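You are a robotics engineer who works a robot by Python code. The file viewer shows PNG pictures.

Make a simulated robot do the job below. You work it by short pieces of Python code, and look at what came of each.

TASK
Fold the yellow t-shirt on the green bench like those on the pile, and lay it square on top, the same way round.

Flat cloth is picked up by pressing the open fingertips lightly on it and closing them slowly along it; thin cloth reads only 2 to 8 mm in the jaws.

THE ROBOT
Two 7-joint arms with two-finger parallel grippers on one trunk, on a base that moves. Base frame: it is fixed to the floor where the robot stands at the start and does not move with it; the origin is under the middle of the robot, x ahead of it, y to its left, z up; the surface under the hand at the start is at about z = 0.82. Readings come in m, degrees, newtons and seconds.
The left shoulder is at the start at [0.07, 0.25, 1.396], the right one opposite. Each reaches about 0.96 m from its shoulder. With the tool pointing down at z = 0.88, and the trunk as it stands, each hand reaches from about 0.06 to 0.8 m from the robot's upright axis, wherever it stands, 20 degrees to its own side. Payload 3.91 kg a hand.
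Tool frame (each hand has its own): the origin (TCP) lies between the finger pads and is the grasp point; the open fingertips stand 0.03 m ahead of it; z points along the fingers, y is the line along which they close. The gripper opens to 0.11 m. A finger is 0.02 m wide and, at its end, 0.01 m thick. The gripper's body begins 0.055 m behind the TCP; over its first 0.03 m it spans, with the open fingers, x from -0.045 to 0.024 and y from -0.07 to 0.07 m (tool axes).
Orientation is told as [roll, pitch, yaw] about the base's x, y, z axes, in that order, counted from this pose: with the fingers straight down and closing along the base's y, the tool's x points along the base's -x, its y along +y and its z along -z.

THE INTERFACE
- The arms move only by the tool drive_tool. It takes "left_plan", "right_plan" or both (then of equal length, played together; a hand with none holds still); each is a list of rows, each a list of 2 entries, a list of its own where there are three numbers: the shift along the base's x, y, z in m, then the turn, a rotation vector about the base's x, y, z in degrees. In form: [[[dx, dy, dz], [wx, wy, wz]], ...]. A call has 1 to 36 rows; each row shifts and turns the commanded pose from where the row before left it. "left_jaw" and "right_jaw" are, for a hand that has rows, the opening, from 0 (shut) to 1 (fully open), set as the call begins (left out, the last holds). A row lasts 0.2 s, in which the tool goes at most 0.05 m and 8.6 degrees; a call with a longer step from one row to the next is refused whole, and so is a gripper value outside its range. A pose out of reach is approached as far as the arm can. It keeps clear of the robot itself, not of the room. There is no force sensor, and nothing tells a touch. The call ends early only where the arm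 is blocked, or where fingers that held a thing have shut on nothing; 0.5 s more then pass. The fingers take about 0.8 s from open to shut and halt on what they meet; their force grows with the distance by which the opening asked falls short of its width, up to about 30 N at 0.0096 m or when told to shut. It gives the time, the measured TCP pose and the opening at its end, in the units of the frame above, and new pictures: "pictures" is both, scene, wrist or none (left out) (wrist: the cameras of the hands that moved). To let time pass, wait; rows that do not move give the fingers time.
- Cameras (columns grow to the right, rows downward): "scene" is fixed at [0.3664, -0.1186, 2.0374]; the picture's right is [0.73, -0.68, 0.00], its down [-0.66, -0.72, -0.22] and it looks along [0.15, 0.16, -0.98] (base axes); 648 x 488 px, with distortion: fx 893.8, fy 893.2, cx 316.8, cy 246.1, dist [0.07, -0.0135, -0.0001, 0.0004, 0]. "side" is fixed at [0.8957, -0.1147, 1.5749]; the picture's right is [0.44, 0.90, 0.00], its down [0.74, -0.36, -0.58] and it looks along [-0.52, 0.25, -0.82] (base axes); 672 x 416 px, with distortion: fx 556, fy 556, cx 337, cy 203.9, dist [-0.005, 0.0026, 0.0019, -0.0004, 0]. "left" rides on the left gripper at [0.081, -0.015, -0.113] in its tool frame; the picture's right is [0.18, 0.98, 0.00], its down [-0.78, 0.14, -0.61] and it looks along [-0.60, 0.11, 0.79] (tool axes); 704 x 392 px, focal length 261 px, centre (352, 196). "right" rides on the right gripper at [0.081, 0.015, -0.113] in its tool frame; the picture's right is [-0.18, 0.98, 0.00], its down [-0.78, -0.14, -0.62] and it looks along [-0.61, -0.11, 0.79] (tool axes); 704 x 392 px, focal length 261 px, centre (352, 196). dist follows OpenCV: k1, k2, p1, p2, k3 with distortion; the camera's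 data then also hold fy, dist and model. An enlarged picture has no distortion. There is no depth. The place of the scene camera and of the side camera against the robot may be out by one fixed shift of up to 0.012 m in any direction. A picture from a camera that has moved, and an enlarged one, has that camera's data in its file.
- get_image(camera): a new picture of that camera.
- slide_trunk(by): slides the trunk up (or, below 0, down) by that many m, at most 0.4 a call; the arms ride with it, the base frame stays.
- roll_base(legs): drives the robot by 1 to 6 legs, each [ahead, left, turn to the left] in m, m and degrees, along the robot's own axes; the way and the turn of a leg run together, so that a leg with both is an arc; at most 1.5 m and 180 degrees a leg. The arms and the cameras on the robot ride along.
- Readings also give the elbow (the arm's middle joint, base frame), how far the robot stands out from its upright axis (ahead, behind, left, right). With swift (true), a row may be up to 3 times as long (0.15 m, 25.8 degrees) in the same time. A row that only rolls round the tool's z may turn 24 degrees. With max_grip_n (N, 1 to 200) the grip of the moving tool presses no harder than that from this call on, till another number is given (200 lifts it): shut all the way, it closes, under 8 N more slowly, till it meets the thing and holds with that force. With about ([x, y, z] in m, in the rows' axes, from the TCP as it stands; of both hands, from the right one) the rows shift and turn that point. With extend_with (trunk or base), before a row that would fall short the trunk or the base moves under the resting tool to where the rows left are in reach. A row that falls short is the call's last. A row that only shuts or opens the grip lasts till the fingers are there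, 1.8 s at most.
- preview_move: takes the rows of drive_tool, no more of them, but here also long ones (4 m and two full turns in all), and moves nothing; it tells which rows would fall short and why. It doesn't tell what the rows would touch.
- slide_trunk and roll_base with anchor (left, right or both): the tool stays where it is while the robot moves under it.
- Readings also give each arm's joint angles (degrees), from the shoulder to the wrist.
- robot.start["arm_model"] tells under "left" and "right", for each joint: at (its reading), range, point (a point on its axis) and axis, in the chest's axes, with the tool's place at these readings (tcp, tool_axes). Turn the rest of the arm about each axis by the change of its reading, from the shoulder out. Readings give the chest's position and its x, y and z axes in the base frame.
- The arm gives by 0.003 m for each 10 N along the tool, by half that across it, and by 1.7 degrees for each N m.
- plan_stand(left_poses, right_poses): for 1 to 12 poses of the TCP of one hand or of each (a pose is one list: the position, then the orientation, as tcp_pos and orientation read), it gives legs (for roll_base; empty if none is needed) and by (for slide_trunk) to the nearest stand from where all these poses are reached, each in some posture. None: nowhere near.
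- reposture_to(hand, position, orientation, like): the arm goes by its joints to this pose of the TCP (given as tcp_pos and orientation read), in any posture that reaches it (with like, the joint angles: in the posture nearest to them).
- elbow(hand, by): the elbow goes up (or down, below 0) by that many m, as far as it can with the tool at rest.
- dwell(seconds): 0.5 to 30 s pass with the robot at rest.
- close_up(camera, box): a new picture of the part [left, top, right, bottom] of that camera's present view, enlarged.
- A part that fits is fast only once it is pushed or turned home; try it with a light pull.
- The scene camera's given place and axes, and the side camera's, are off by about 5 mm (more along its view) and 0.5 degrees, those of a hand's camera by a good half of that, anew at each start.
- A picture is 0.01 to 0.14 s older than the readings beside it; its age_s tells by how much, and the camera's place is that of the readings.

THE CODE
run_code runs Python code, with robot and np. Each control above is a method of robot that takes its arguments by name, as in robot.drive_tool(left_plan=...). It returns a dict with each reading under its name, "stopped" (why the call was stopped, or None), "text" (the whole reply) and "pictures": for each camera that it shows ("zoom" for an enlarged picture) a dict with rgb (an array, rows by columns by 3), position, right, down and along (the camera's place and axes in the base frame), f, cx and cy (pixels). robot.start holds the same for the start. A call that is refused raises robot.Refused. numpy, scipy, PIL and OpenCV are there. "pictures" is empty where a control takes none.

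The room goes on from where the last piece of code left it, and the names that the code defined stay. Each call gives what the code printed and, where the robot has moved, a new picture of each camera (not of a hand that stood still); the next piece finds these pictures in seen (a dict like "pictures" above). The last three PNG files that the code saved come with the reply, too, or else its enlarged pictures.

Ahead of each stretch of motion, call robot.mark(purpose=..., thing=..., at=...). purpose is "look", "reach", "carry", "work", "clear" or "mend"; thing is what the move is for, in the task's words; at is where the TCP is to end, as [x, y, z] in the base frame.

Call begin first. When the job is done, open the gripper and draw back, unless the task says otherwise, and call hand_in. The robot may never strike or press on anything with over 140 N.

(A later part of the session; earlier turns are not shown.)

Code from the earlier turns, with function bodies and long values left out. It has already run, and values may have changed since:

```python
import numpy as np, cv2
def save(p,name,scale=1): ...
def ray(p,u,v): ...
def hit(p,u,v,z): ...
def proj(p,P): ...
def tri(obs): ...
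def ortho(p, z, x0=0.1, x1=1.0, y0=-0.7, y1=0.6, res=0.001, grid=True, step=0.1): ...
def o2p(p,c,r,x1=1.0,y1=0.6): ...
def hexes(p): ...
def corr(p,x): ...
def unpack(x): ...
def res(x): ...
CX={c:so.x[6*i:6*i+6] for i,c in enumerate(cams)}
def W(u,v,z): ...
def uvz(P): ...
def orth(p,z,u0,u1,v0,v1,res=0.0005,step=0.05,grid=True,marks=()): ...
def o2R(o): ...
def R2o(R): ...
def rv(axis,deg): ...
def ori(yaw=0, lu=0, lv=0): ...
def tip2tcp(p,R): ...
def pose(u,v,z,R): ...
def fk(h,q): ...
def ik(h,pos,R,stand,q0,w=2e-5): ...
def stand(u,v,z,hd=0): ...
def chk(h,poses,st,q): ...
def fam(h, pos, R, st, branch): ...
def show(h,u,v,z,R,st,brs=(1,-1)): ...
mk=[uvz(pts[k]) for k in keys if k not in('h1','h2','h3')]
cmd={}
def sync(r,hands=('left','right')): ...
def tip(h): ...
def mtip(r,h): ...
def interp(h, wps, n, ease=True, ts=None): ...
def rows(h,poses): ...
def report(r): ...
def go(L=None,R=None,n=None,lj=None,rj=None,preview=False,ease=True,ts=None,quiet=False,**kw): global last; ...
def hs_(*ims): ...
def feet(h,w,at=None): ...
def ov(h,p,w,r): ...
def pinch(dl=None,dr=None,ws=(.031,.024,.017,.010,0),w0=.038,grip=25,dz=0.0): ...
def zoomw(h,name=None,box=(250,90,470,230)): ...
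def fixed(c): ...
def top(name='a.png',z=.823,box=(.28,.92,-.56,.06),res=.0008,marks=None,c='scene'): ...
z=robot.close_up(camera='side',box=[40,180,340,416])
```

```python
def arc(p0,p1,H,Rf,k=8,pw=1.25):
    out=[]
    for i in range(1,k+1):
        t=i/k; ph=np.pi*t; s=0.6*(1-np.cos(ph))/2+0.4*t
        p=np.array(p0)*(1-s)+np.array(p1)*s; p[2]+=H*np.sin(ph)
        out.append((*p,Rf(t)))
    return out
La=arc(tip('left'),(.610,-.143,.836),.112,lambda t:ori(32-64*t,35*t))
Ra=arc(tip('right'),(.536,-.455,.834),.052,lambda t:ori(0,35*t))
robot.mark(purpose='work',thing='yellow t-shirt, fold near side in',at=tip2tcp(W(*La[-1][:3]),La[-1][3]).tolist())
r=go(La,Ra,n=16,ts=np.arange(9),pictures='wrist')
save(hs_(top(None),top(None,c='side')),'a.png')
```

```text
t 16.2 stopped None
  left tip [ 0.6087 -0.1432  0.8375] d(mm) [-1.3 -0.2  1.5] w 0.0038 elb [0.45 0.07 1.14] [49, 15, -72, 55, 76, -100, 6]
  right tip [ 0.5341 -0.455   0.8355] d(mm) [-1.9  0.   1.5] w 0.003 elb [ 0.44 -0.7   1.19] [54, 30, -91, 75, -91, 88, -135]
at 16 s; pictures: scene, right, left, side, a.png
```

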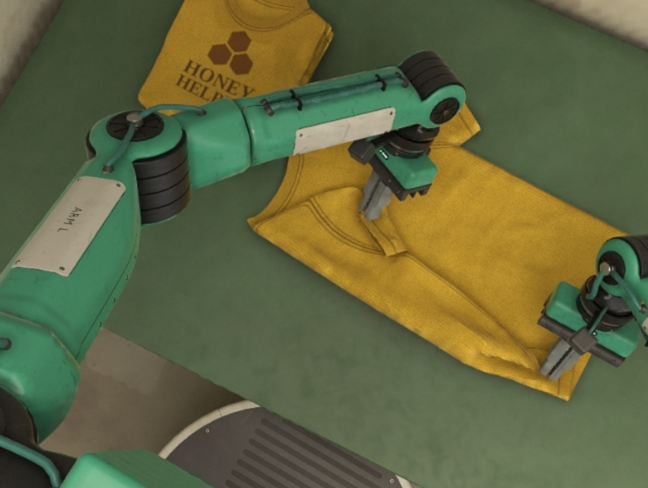

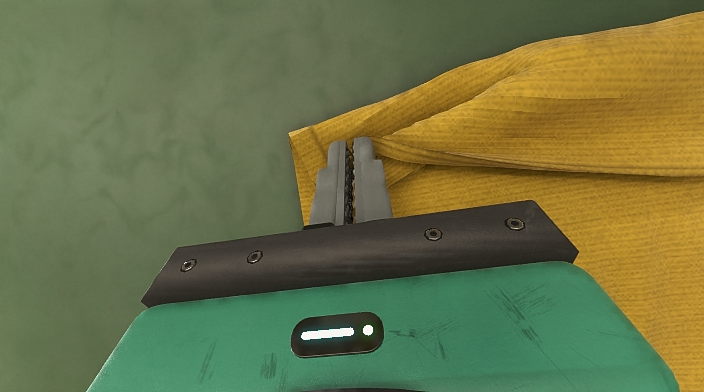

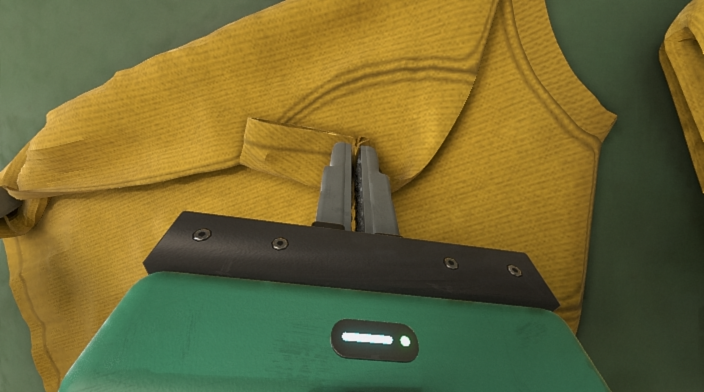

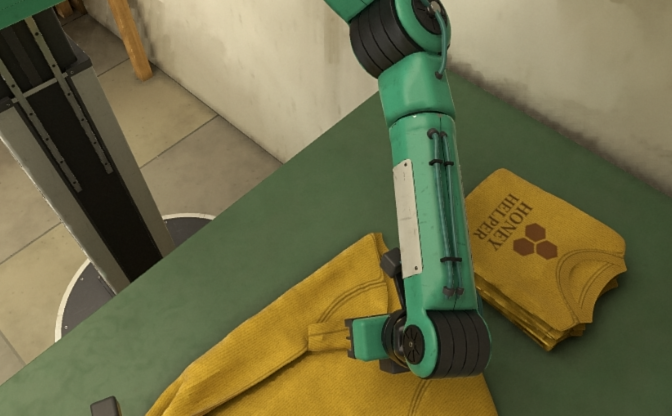

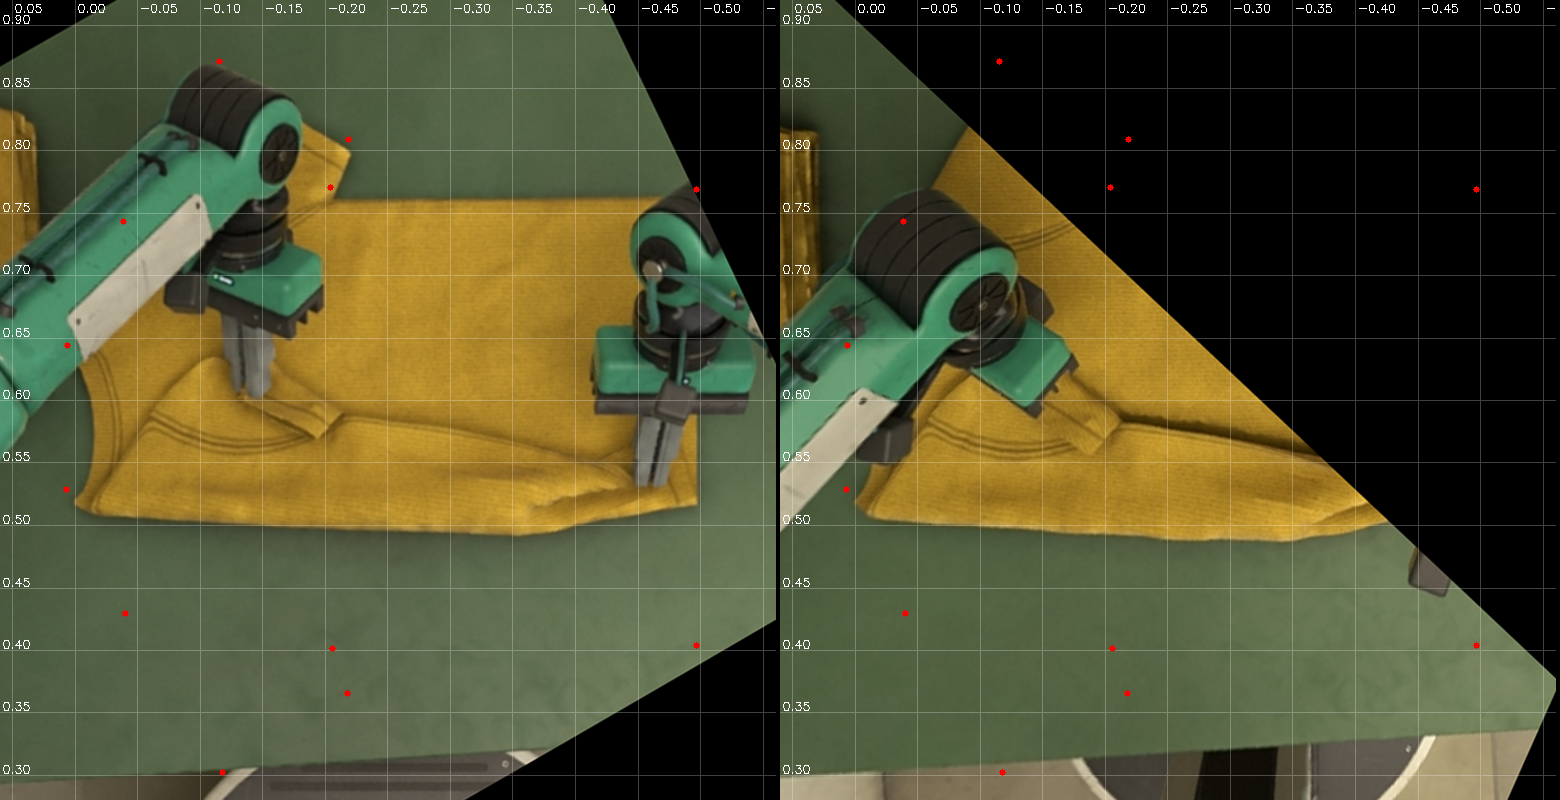

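```python
z=robot.close_up(camera='scene',box=[450,300,610,420]); save(z['pictures']['zoom'],'a.png',1.4)
z=robot.close_up(camera='scene',box=[290,160,450,280]); save(z['pictures']['zoom'],'b.png',1.4)
save(hs_(zoomw('left',box=(0,110,180,260)),zoomw('right',box=(260,80,520,240))),'c.png')
```

```text
at 16 s; pictures: a.png, b.png, c.png
```

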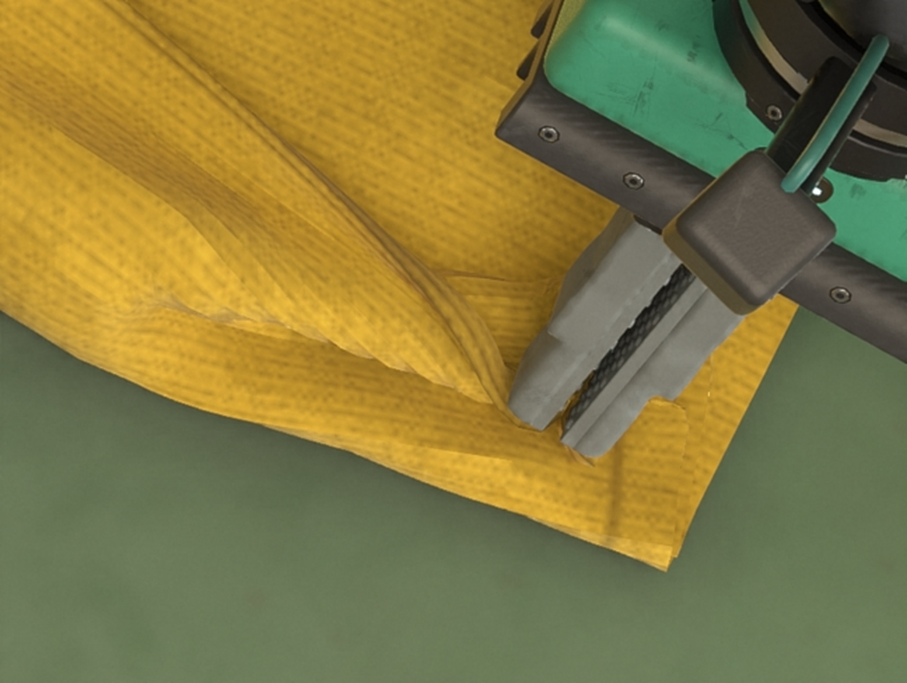

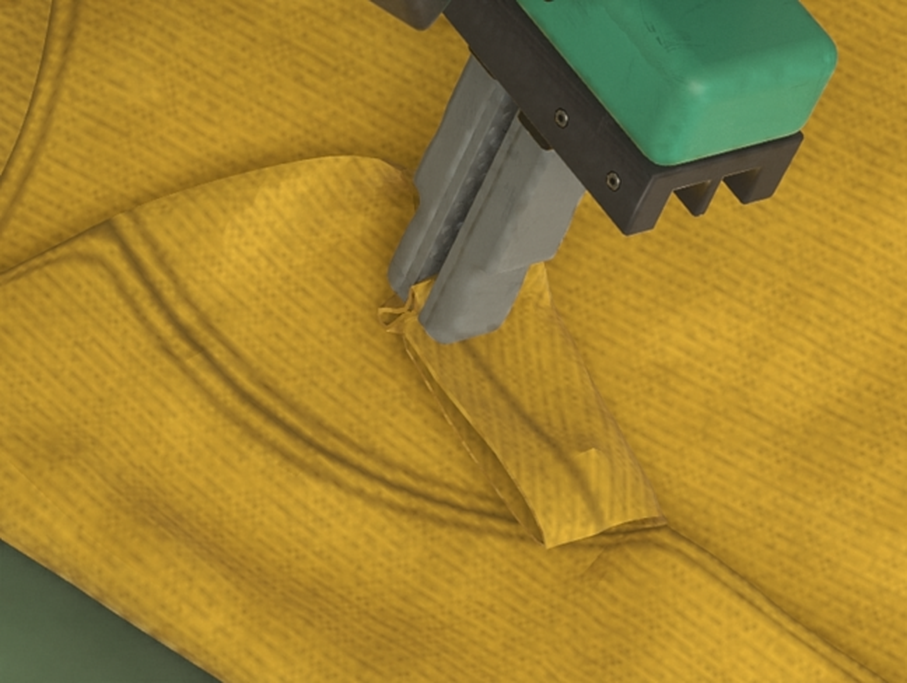

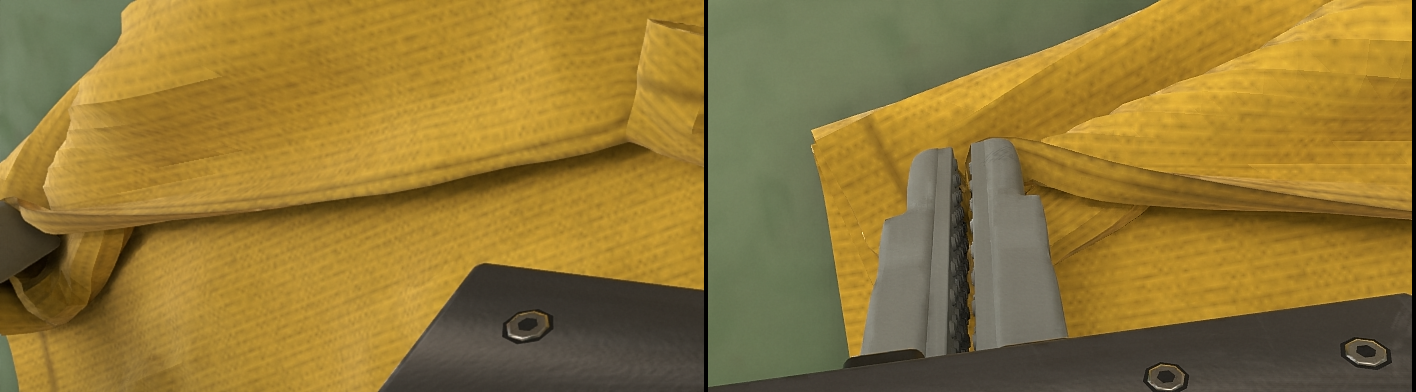

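```python
Lb=[(.56,-.143,.905,ori(-15,25)),(.48,-.143,.948,ori(0,15)),(.42,-.143,.925,ori(15,8)),(.385,-.143,.885,ori(22,4))]
Rb=[(.51,-.455,.87,ori(0,25)),(.47,-.454,.885,ori(0,15)),(.43,-.453,.865,ori(0,5)),(.408,-.452,.826,ori(0,0))]
robot.mark(purpose='mend',thing='yellow t-shirt, curled near hem corner',at=W(.408,-.452,.856).tolist())
r=go(Lb,Rb,n=12,ts=np.arange(5))
r=go(None,[(.408,-.464,.826,ori())],n=2,rj=.038,pictures='wrist')
save(hs_(top(None),top(None,c='side')),'a.png')
```

```text
t 19.1 stopped None
  left tip [ 0.384  -0.1433  0.8864] d(mm) [-1.  -0.3  1.4] w 0.0038 elb [0.3  0.22 1.11] [27, 39, -75, 124, 39, -93, 100]
  right tip [ 0.4064 -0.4519  0.8273] d(mm) [-1.6  0.1  1.3] w 0.003 elb [ 0.35 -0.79  1.19] [45, 46, -101, 118, -140, 70, -97]
t 20.2 stopped None
  left tip [ 0.3843 -0.1431  0.8865] d(mm) [-0.7 -0.1  1.5] w 0.0038 elb [0.3  0.22 1.11] [27, 39, -75, 124, 39, -93, 100]
  right tip [ 0.4061 -0.4638  0.8276] d(mm) [-1.9  0.2  1.6] w 0.0381 elb [ 0.35 -0.8   1.19] [45, 48, -101, 118, -141, 70, -97]
at 20 s; pictures: scene, right, left, side, a.png
```

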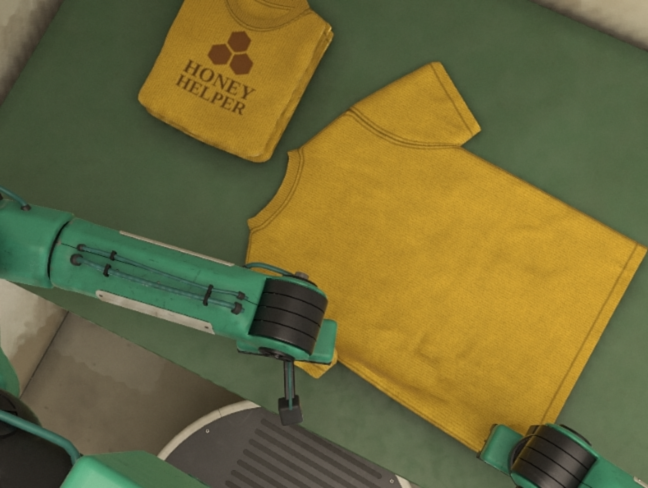

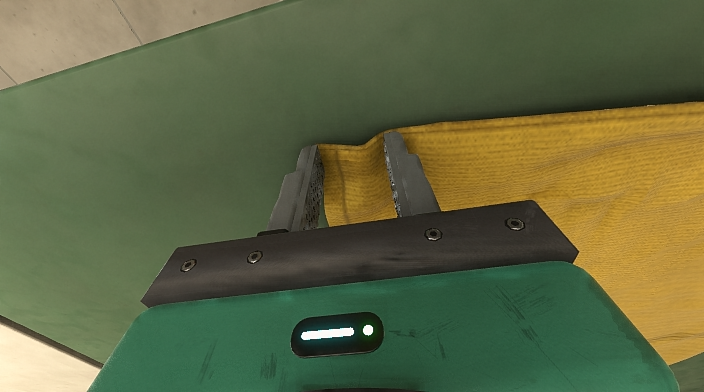

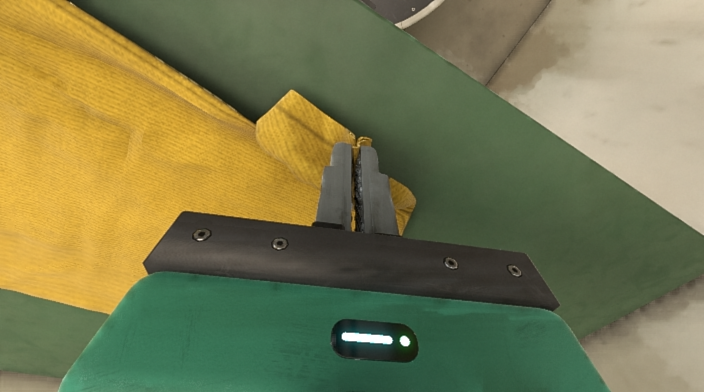

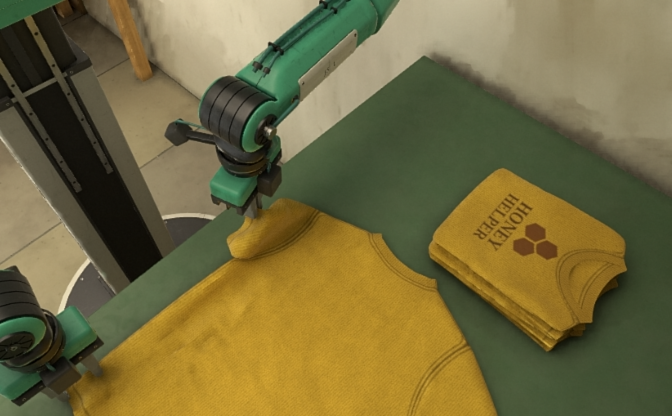

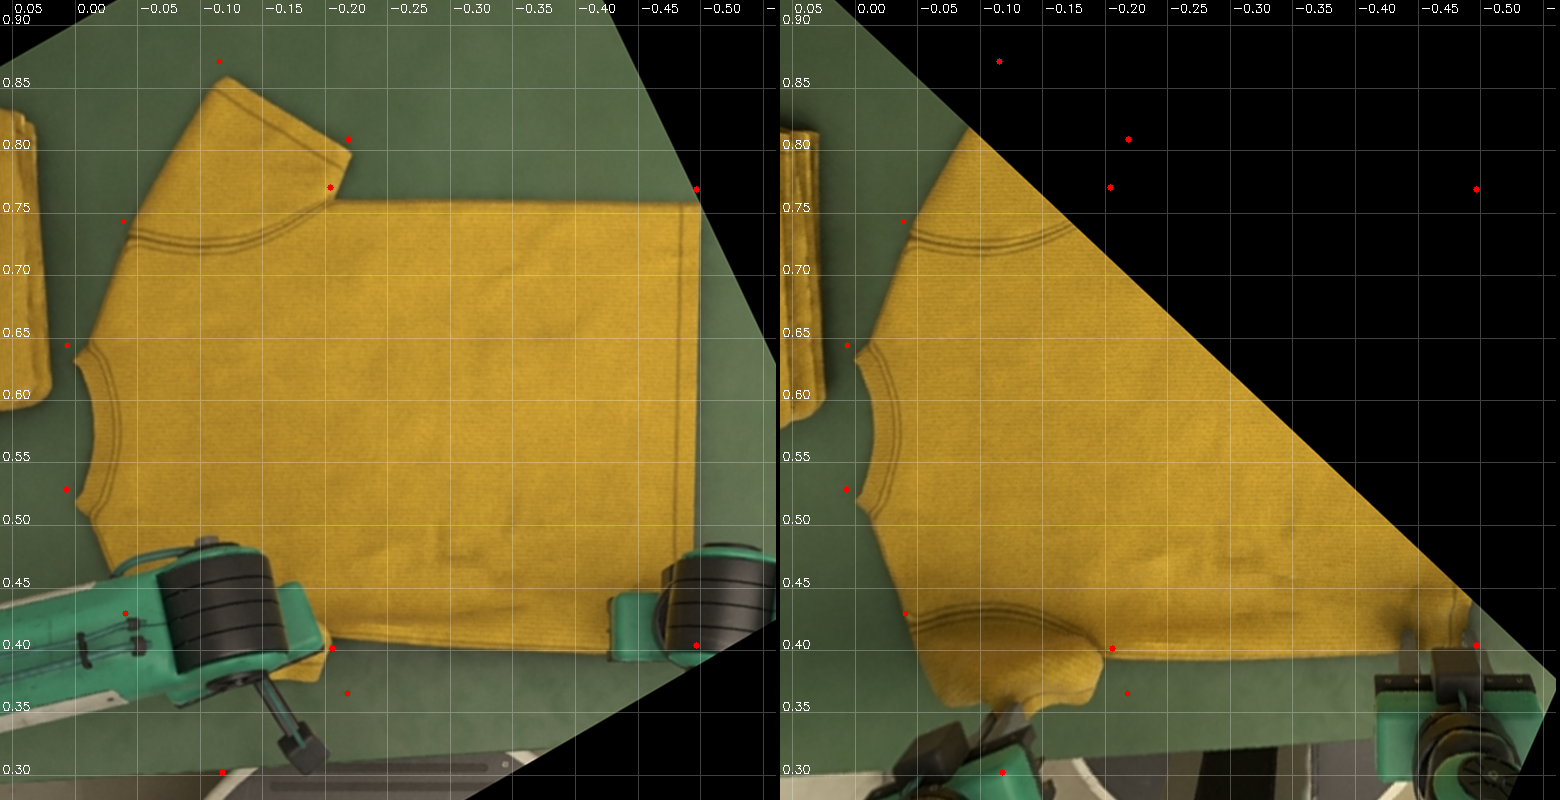

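```python
robot.mark(purpose='mend',thing='yellow t-shirt, near hem corner',at=W(.412,-.477,.85).tolist())
r=go(None,[(.408,-.464,.848,ori(-15)),(.412,-.477,.842,ori(-90,-3))],n=7,pictures='wrist')
# hand camera mounting, fitted on the fingertips
CH={'left':np.array([.0012,0.,0]),'right':np.array([-.004,.0018,0])}
def hand(h,r=None):
    p=dict(robot.get_image(camera=h)['pictures'][h]); R=cmd[h][1]
    p['position']=np.array(p['position'])+R@CH[h]; return p
save(orth(hand('right'),.824,.35,.5,-.54,-.39,res=.0003,marks=feet('right',.032),step=.02),'a.png')
```

```text
t 23.3 stopped None
  left tip [ 0.3842 -0.1433  0.8866] d(mm) [-0.8 -0.3  1.6] w 0.0038 elb [0.3  0.22 1.11] [27, 39, -75, 124, 39, -93, 100]
  right tip [ 0.4103 -0.4778  0.8433] d(mm) [-1.7 -0.8  1.3] w 0.0381 elb [ 0.28 -0.81  1.16] [28, 51, -79, 121, -146, 77, -17]
at 23 s; pictures: scene, right, side, a.png
```

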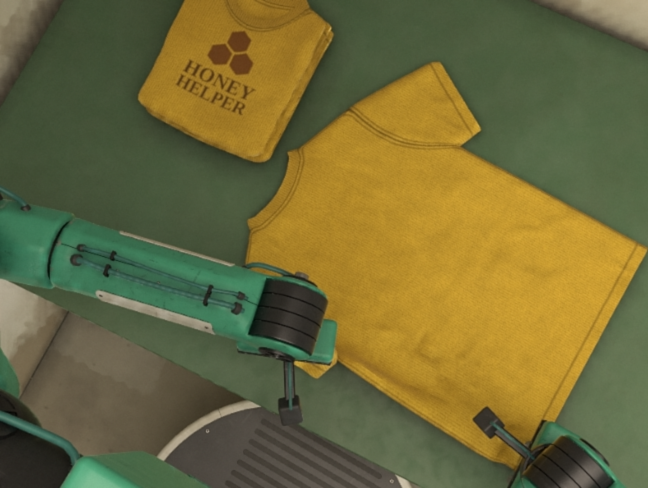

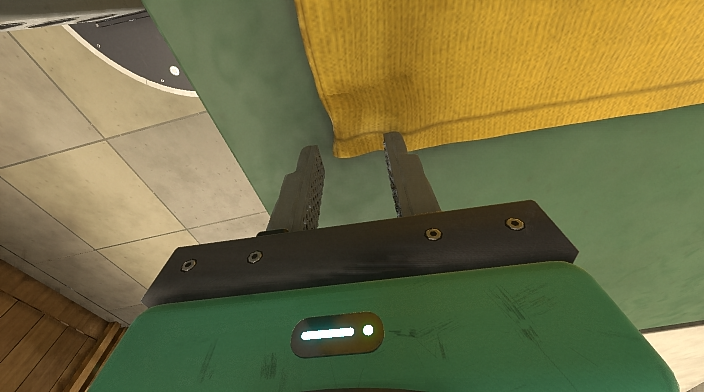

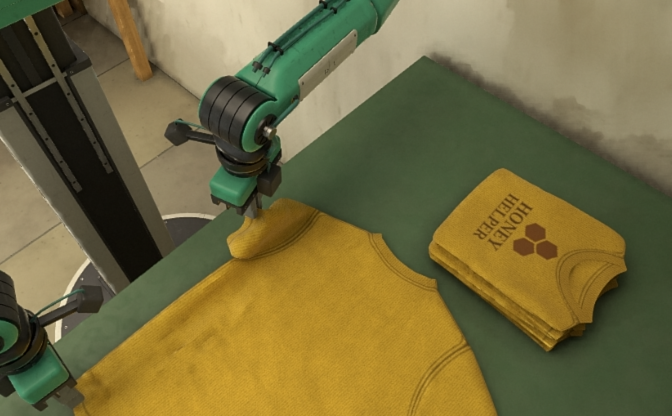

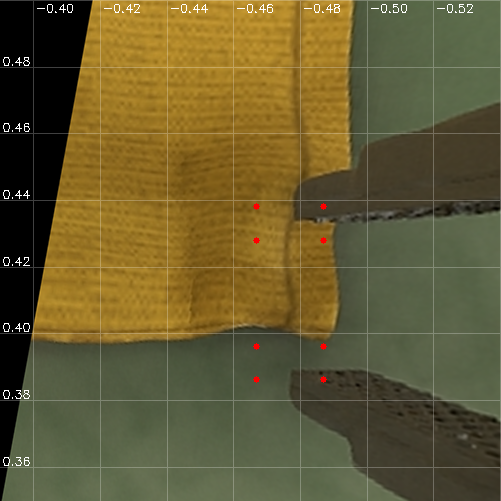

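```python
r=go(None,[(.4145,-.476,.8198,ori(-90,-3))],n=3,rj=.032)
r=pinch(None,(.011,0),ws=(.025,.018,.010,0),w0=.032)
save(zoomw('right'),'a.png')
z=robot.close_up(camera='side',box=[20,330,160,416]); save(z['pictures']['zoom'],'b.png')
```

```text
t 24.2 stopped None
  left tip [ 0.384  -0.1432  0.8866] d(mm) [-1.  -0.2  1.6] w 0.0038 elb [0.3  0.22 1.11] [27, 39, -75, 124, 39, -93, 100]
  right tip [ 0.4125 -0.4762  0.8231] d(mm) [-2.  -0.2  3.3] w 0.0322 elb [ 0.28 -0.81  1.15] [27, 49, -80, 118, -147, 75, -18]
25.2 0.025 [(0.025, np.float64(3.3))]
25.9 0.018 [(0.0178, np.float64(3.4))]
26.8 0.01 [(0.0096, np.float64(3.6))]
27.6 0 [(0.0029, np.float64(3.7))]
at 28 s; pictures: scene, right, side, a.png, b.png
```

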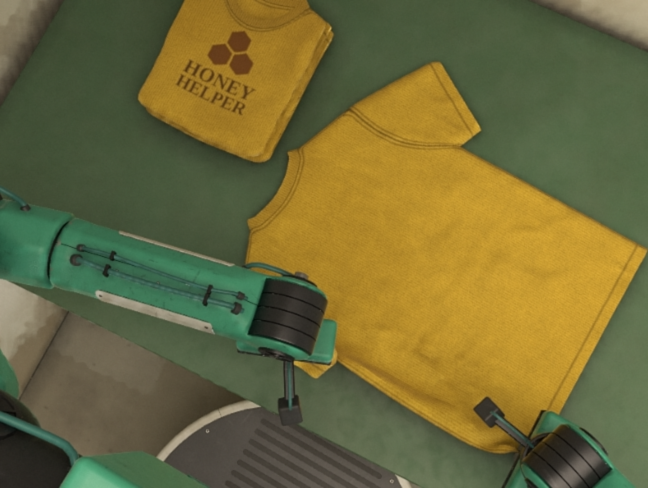

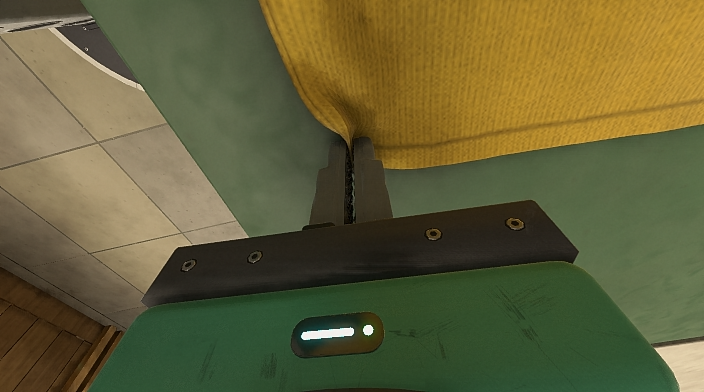

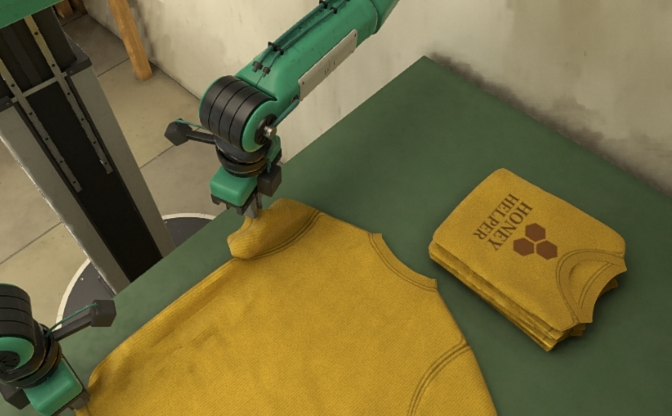

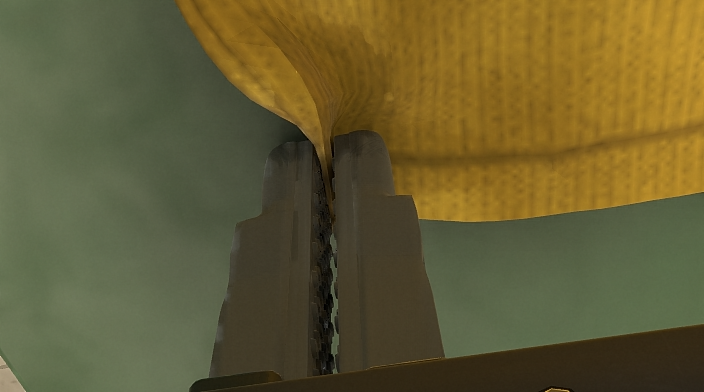

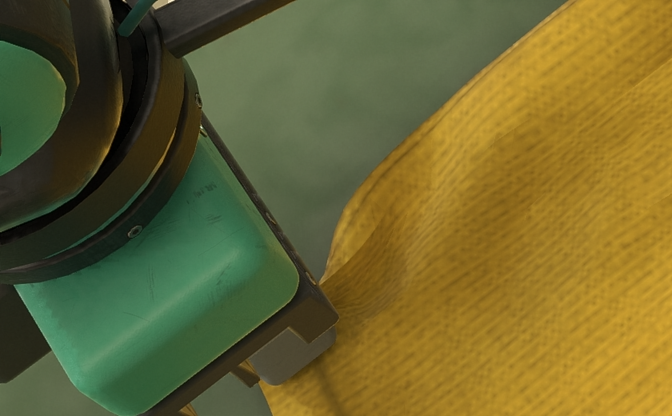

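```python
La=[(.42,-.143,.92,ori(12,10)),(.47,-.143,.933,ori(0,18)),(.53,-.143,.905,ori(-16,27)),(.572,-.143,.84,ori(-30,35))]
Ra=[(.442,-.477,.853,ori(-90,6)),(.475,-.478,.868,ori(-90,17)),(.508,-.479,.857,ori(-90,28)),(.527,-.479,.834,ori(-90,36))]
robot.mark(purpose='work',thing='yellow t-shirt, fold near side in',at=tip2tcp(W(*La[-1][:3]),La[-1][3]).tolist())
r=go(La,Ra,n=13,ts=np.arange(5),pictures='wrist')
save(hs_(top(None),top(None,c='side')),'a.png')
```

```text
t 30.6 stopped None
  left tip [ 0.5715 -0.1433  0.8409] d(mm) [-0.5 -0.3  0.9] w 0.0037 elb [0.43 0.1  1.14] [46, 20, -72, 66, 76, -100, 14]
  right tip [ 0.5257 -0.4793  0.8353] d(mm) [-1.3 -0.3  1.3] w 0.0026 elb [ 0.4  -0.71  1.15] [44, 32, -75, 76, -101, 97, -48]
at 31 s; pictures: scene, right, left, side, a.png
```

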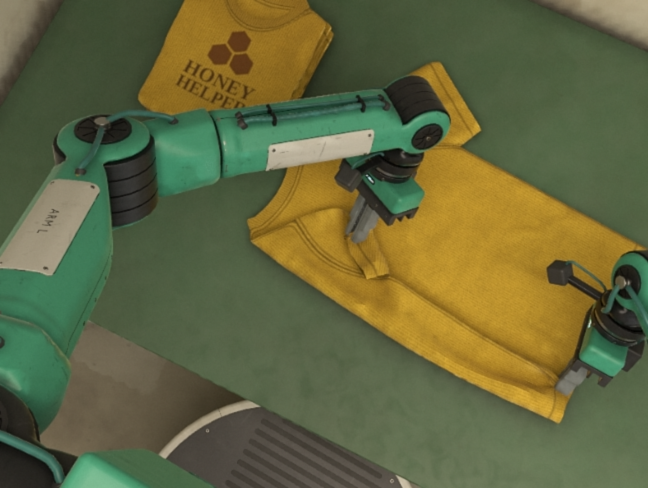

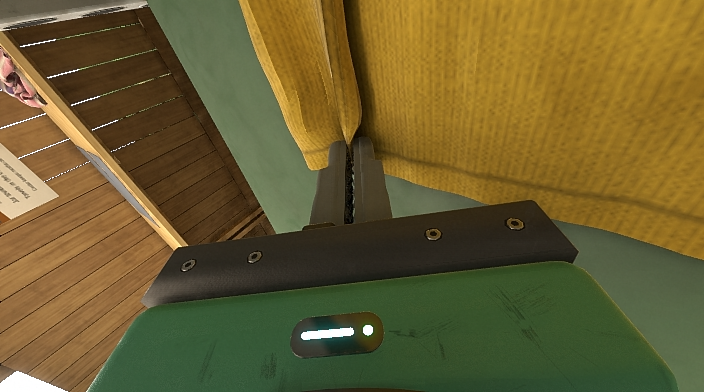

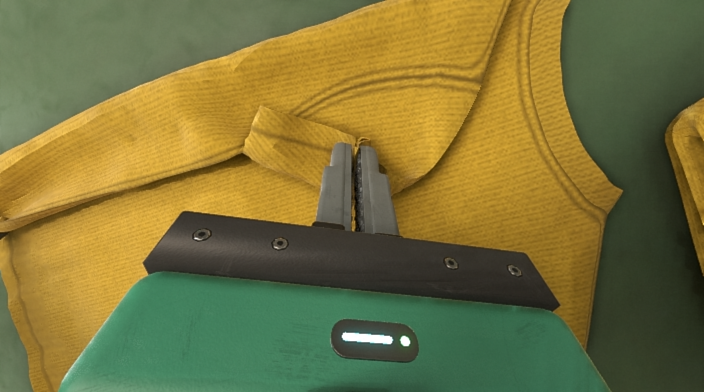

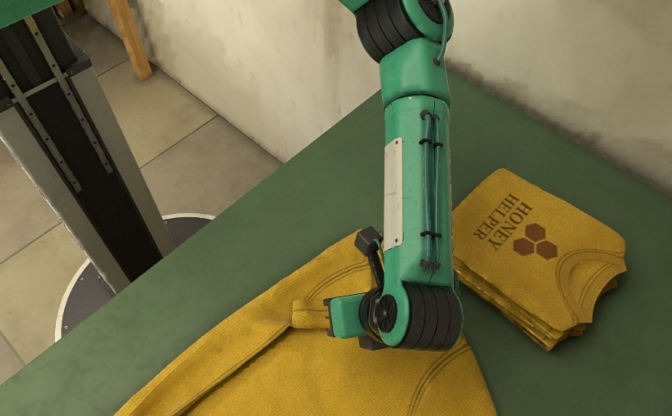

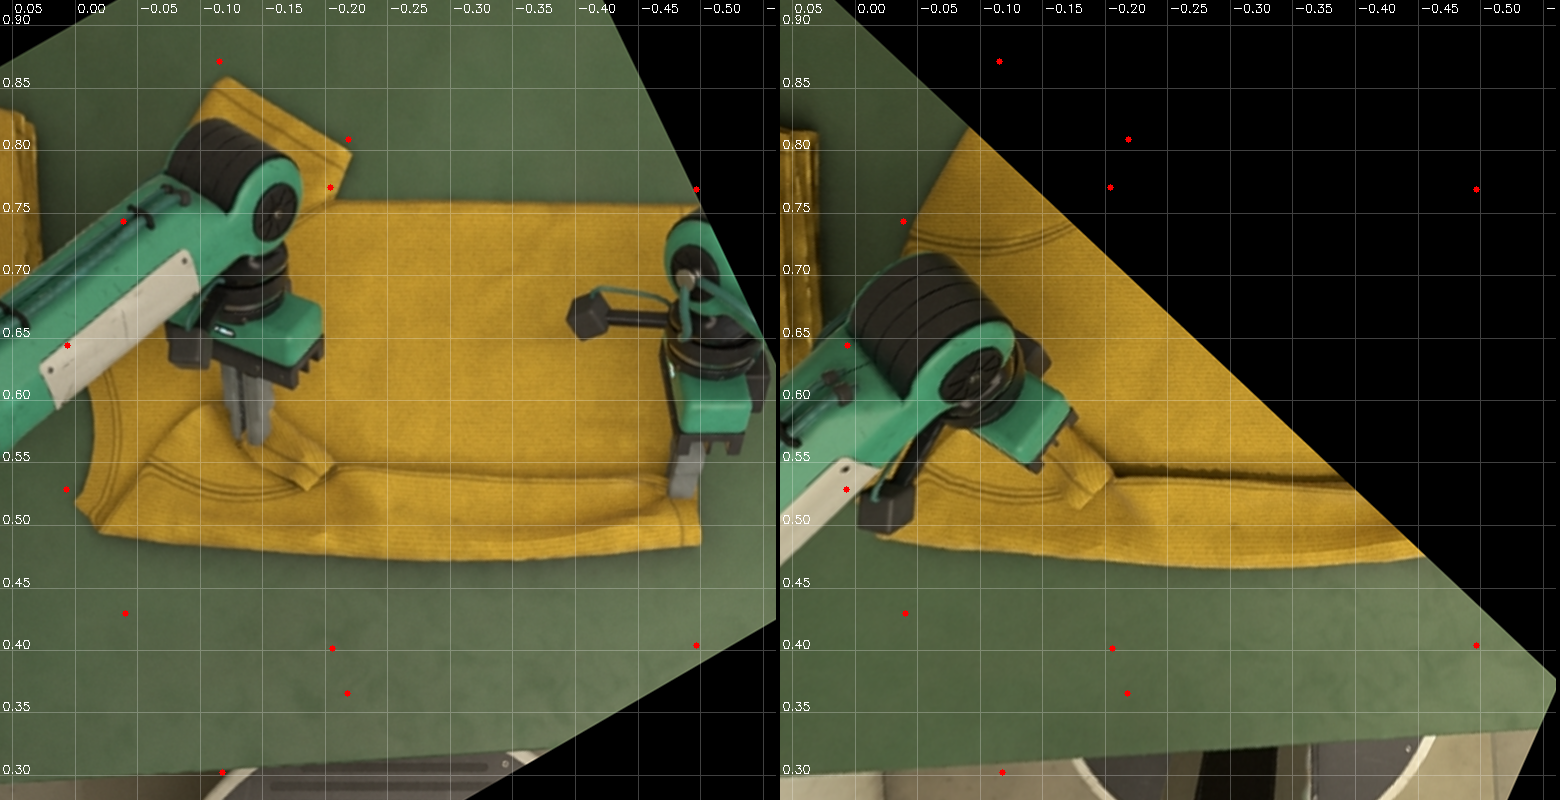

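```python
robot.mark(purpose='clear',thing='yellow t-shirt, near side',at=W(.63,-.143,.91).tolist())
r=go([(.580,-.145,.843,ori(-30,35)),(.60,-.150,.853,ori(-30,35)),(.625,-.152,.885,ori(-34,30))],[(.534,-.479,.841,ori(-90,36)),(.548,-.479,.852,ori(-90,36)),(.575,-.479,.885,ori(-90,30))],n=5,ts=[0,1.5,3,5],lj=.032,rj=.032,ease=False)
Lw=[(.72,-.14,.985,ori(-75,10)),(.835,-.134,.99,ori(-121,0))]; Rw=[(.66,-.48,.98,ori(-90,12)),(.744,-.482,.99,ori(-90,3))]
go(Lw,Rw,preview=True)
save(hs_(top(None),top(None,c='side')),'a.png')
```

```text
t 33.0 stopped None
  left tip [ 0.6245 -0.152   0.8859] d(mm) [-0.5 -0.   0.9] w 0.0317 elb [0.46 0.09 1.16] [52, 18, -72, 64, 76, -100, 10]
  right tip [ 0.5732 -0.4795  0.8861] d(mm) [-1.8 -0.5  1.1] w 0.0317 elb [ 0.41 -0.72  1.17] [49, 33, -73, 79, -102, 99, -46]
15 rows: every row is in reach
at 33 s; pictures: scene, right, left, side, a.png
```

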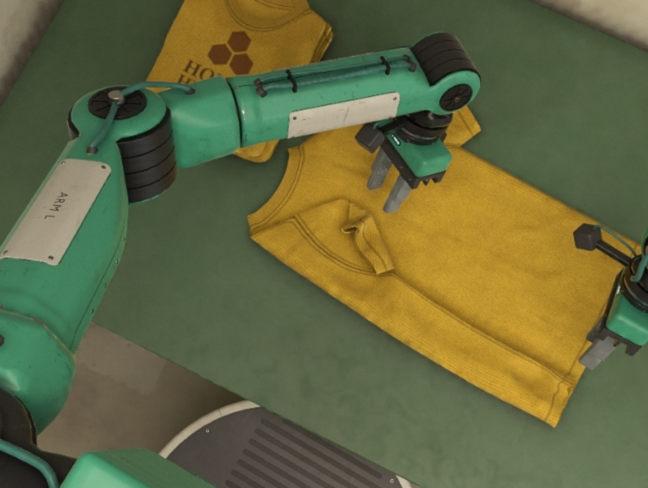

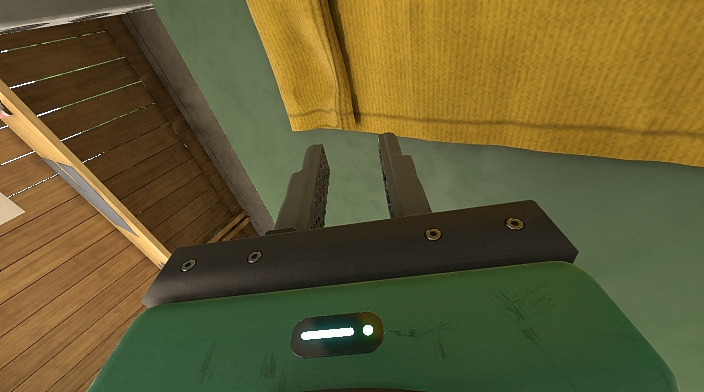

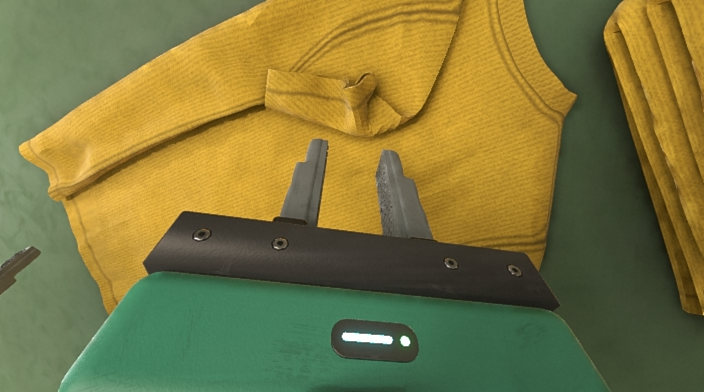

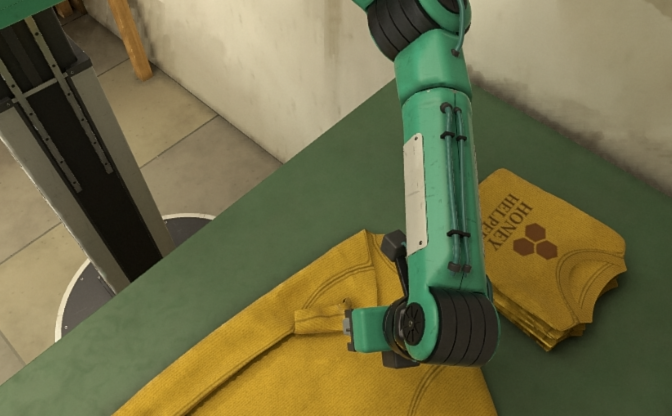

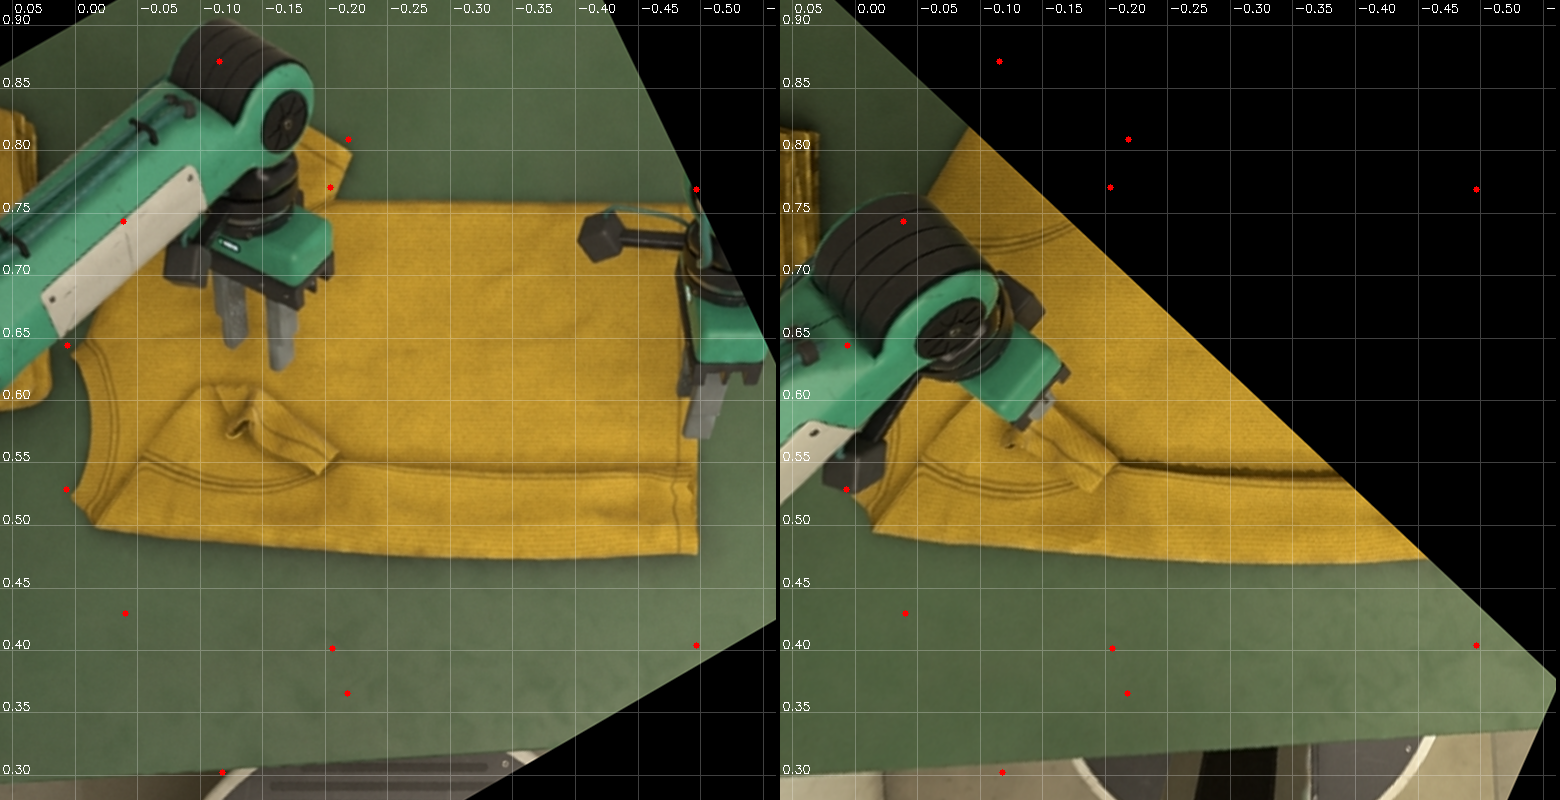

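```python
save(hs_(zoomw('left',box=(240,30,450,160)),zoomw('left',box=(0,110,160,230))),'a.png')
z=robot.close_up(camera='scene',box=[300,180,430,290]); z2=robot.close_up(camera='scene',box=[490,340,610,440]); save(hs_(z['pictures']['zoom']['rgb'],z2['pictures']['zoom']['rgb']),'b.png')
save(zoomw('right',box=(250,30,420,150)),'c.png')
```

```text
at 33 s; pictures: a.png, b.png, c.png
```

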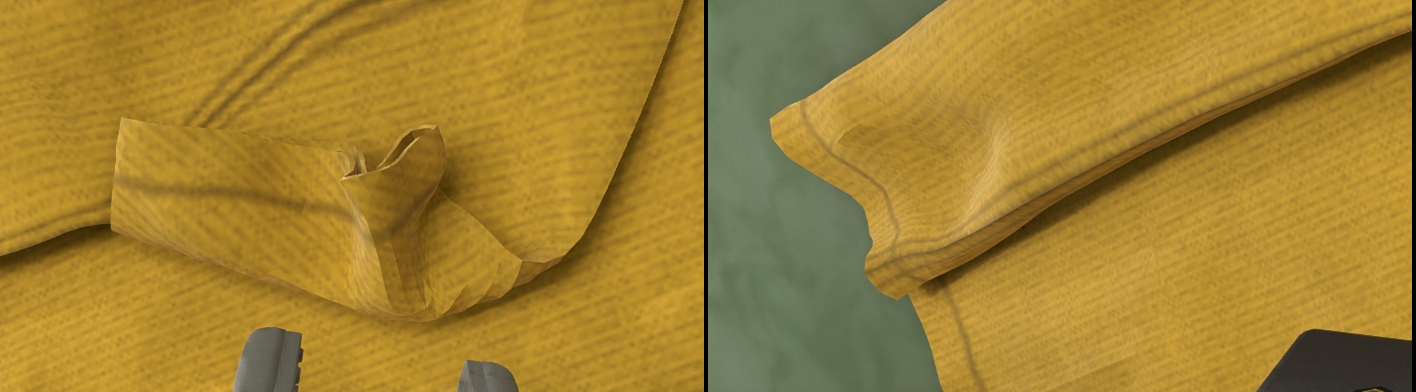

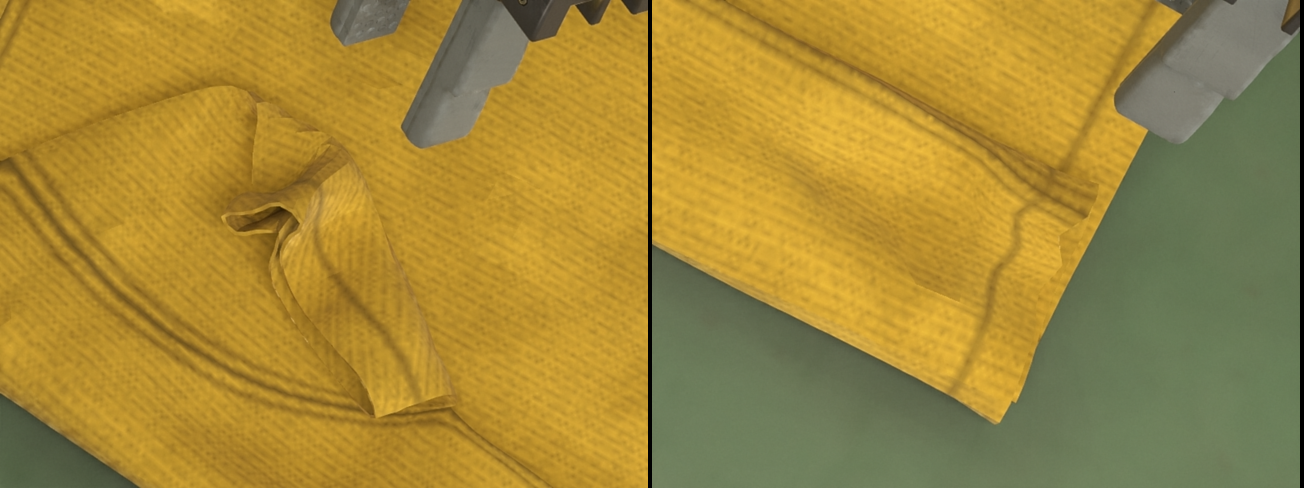

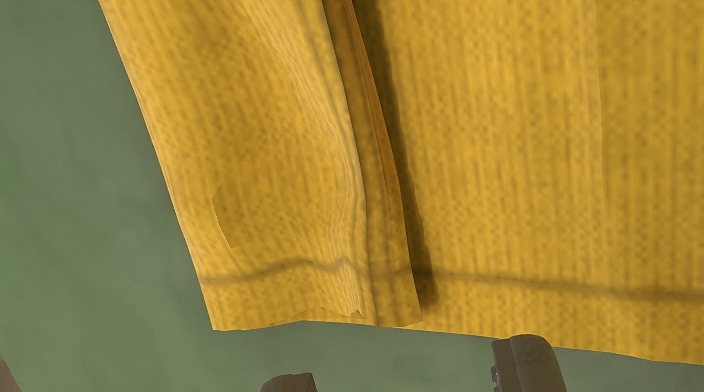

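```python
def zm(c,box):
    p=robot.close_up(camera=c,box=list(box))['pictures']['zoom']
    if c in('scene','side'): return corr(p,CX[c])
    p=dict(p); p['position']=np.array(p['position'])+cmd[c][1]@CH[c]; return p
a=zm('left',(240,30,450,160)); b=zm('scene',(300,180,430,290)); c=zm('side',(280,270,380,350))
for n,(p,q) in dict(top=((437,127),(224,217)),low=((122,118),(376,416)),arm=((112,228),(454,405)),mid=((343,179),(300,222))).items():
    X,e=tri([(a,*p),(b,*q)]); print(n,uvz(X),e,proj(c,X))
save(c,'a.png',1.3)
```

```text
top [ 0.5682 -0.1229  0.842 ] [0.0006, 0.0006] [423.7746 136.4017]
low [ 0.5355 -0.1952  0.8499] [0.0002, 0.0002] [147.5067 209.9835]
arm [ 0.5535 -0.2146  0.8364] [0.0009, 0.0009] [139.7693 322.3826]
mid [ 0.5749 -0.146   0.8587] [0.0001, 0.0001] [380.4041 179.1863]
at 33 s; pictures: a.png
```

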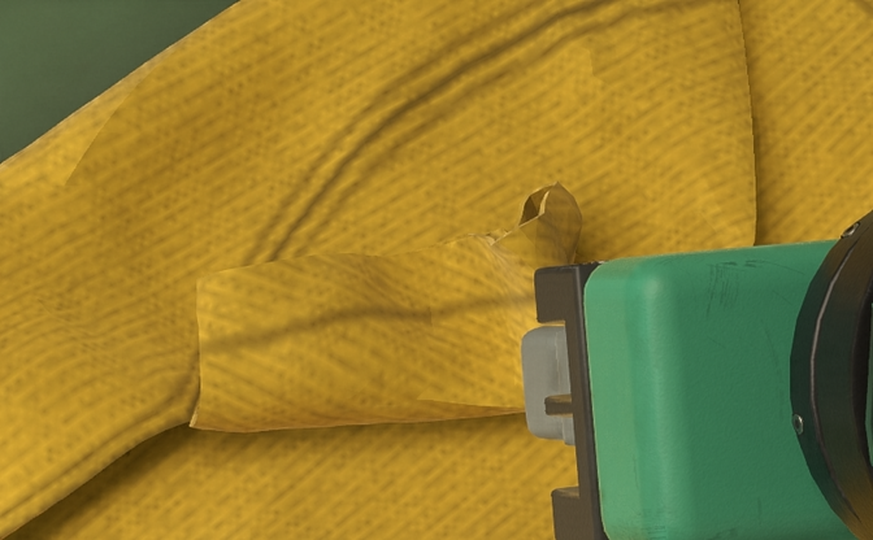

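```python
robot.mark(purpose='mend',thing='yellow t-shirt, turned-back near cuff',at=W(.68,-.19,.91).tolist())
Lw=[(.56,-.145,.885,ori(-28,10)),(.528,-.142,.862,ori(-26,-5)),(.535,-.145,.838,ori(-26,-10)),(.565,-.156,.839,ori(-26,-10)),(.595,-.167,.843,ori(-26,-5)),(.63,-.178,.839,ori(-26,3)),(.66,-.186,.845,ori(-28,8)),(.69,-.18,.89,ori(-40,8))]
r=go(Lw,None,n=18,ts=[0,2.5,4,5.5,7.5,9.5,11.5,13,15],ease=False,pictures='wrist')
save(hs_(top(None),top(None,c='side')),'a.png')
```

```text
t 37.2 stopped None
  left tip [ 0.6887 -0.18    0.8911] d(mm) [-1.3  0.   1.1] w 0.0317 elb [0.47 0.09 1.17] [54, 19, -74, 71, 63, -87, 10]
  right tip [ 0.5734 -0.4799  0.8862] d(mm) [-1.6 -0.9  1.2] w 0.0317 elb [ 0.41 -0.72  1.17] [49, 33, -73, 80, -102, 98, -46]
at 37 s; pictures: scene, left, side, a.png
```

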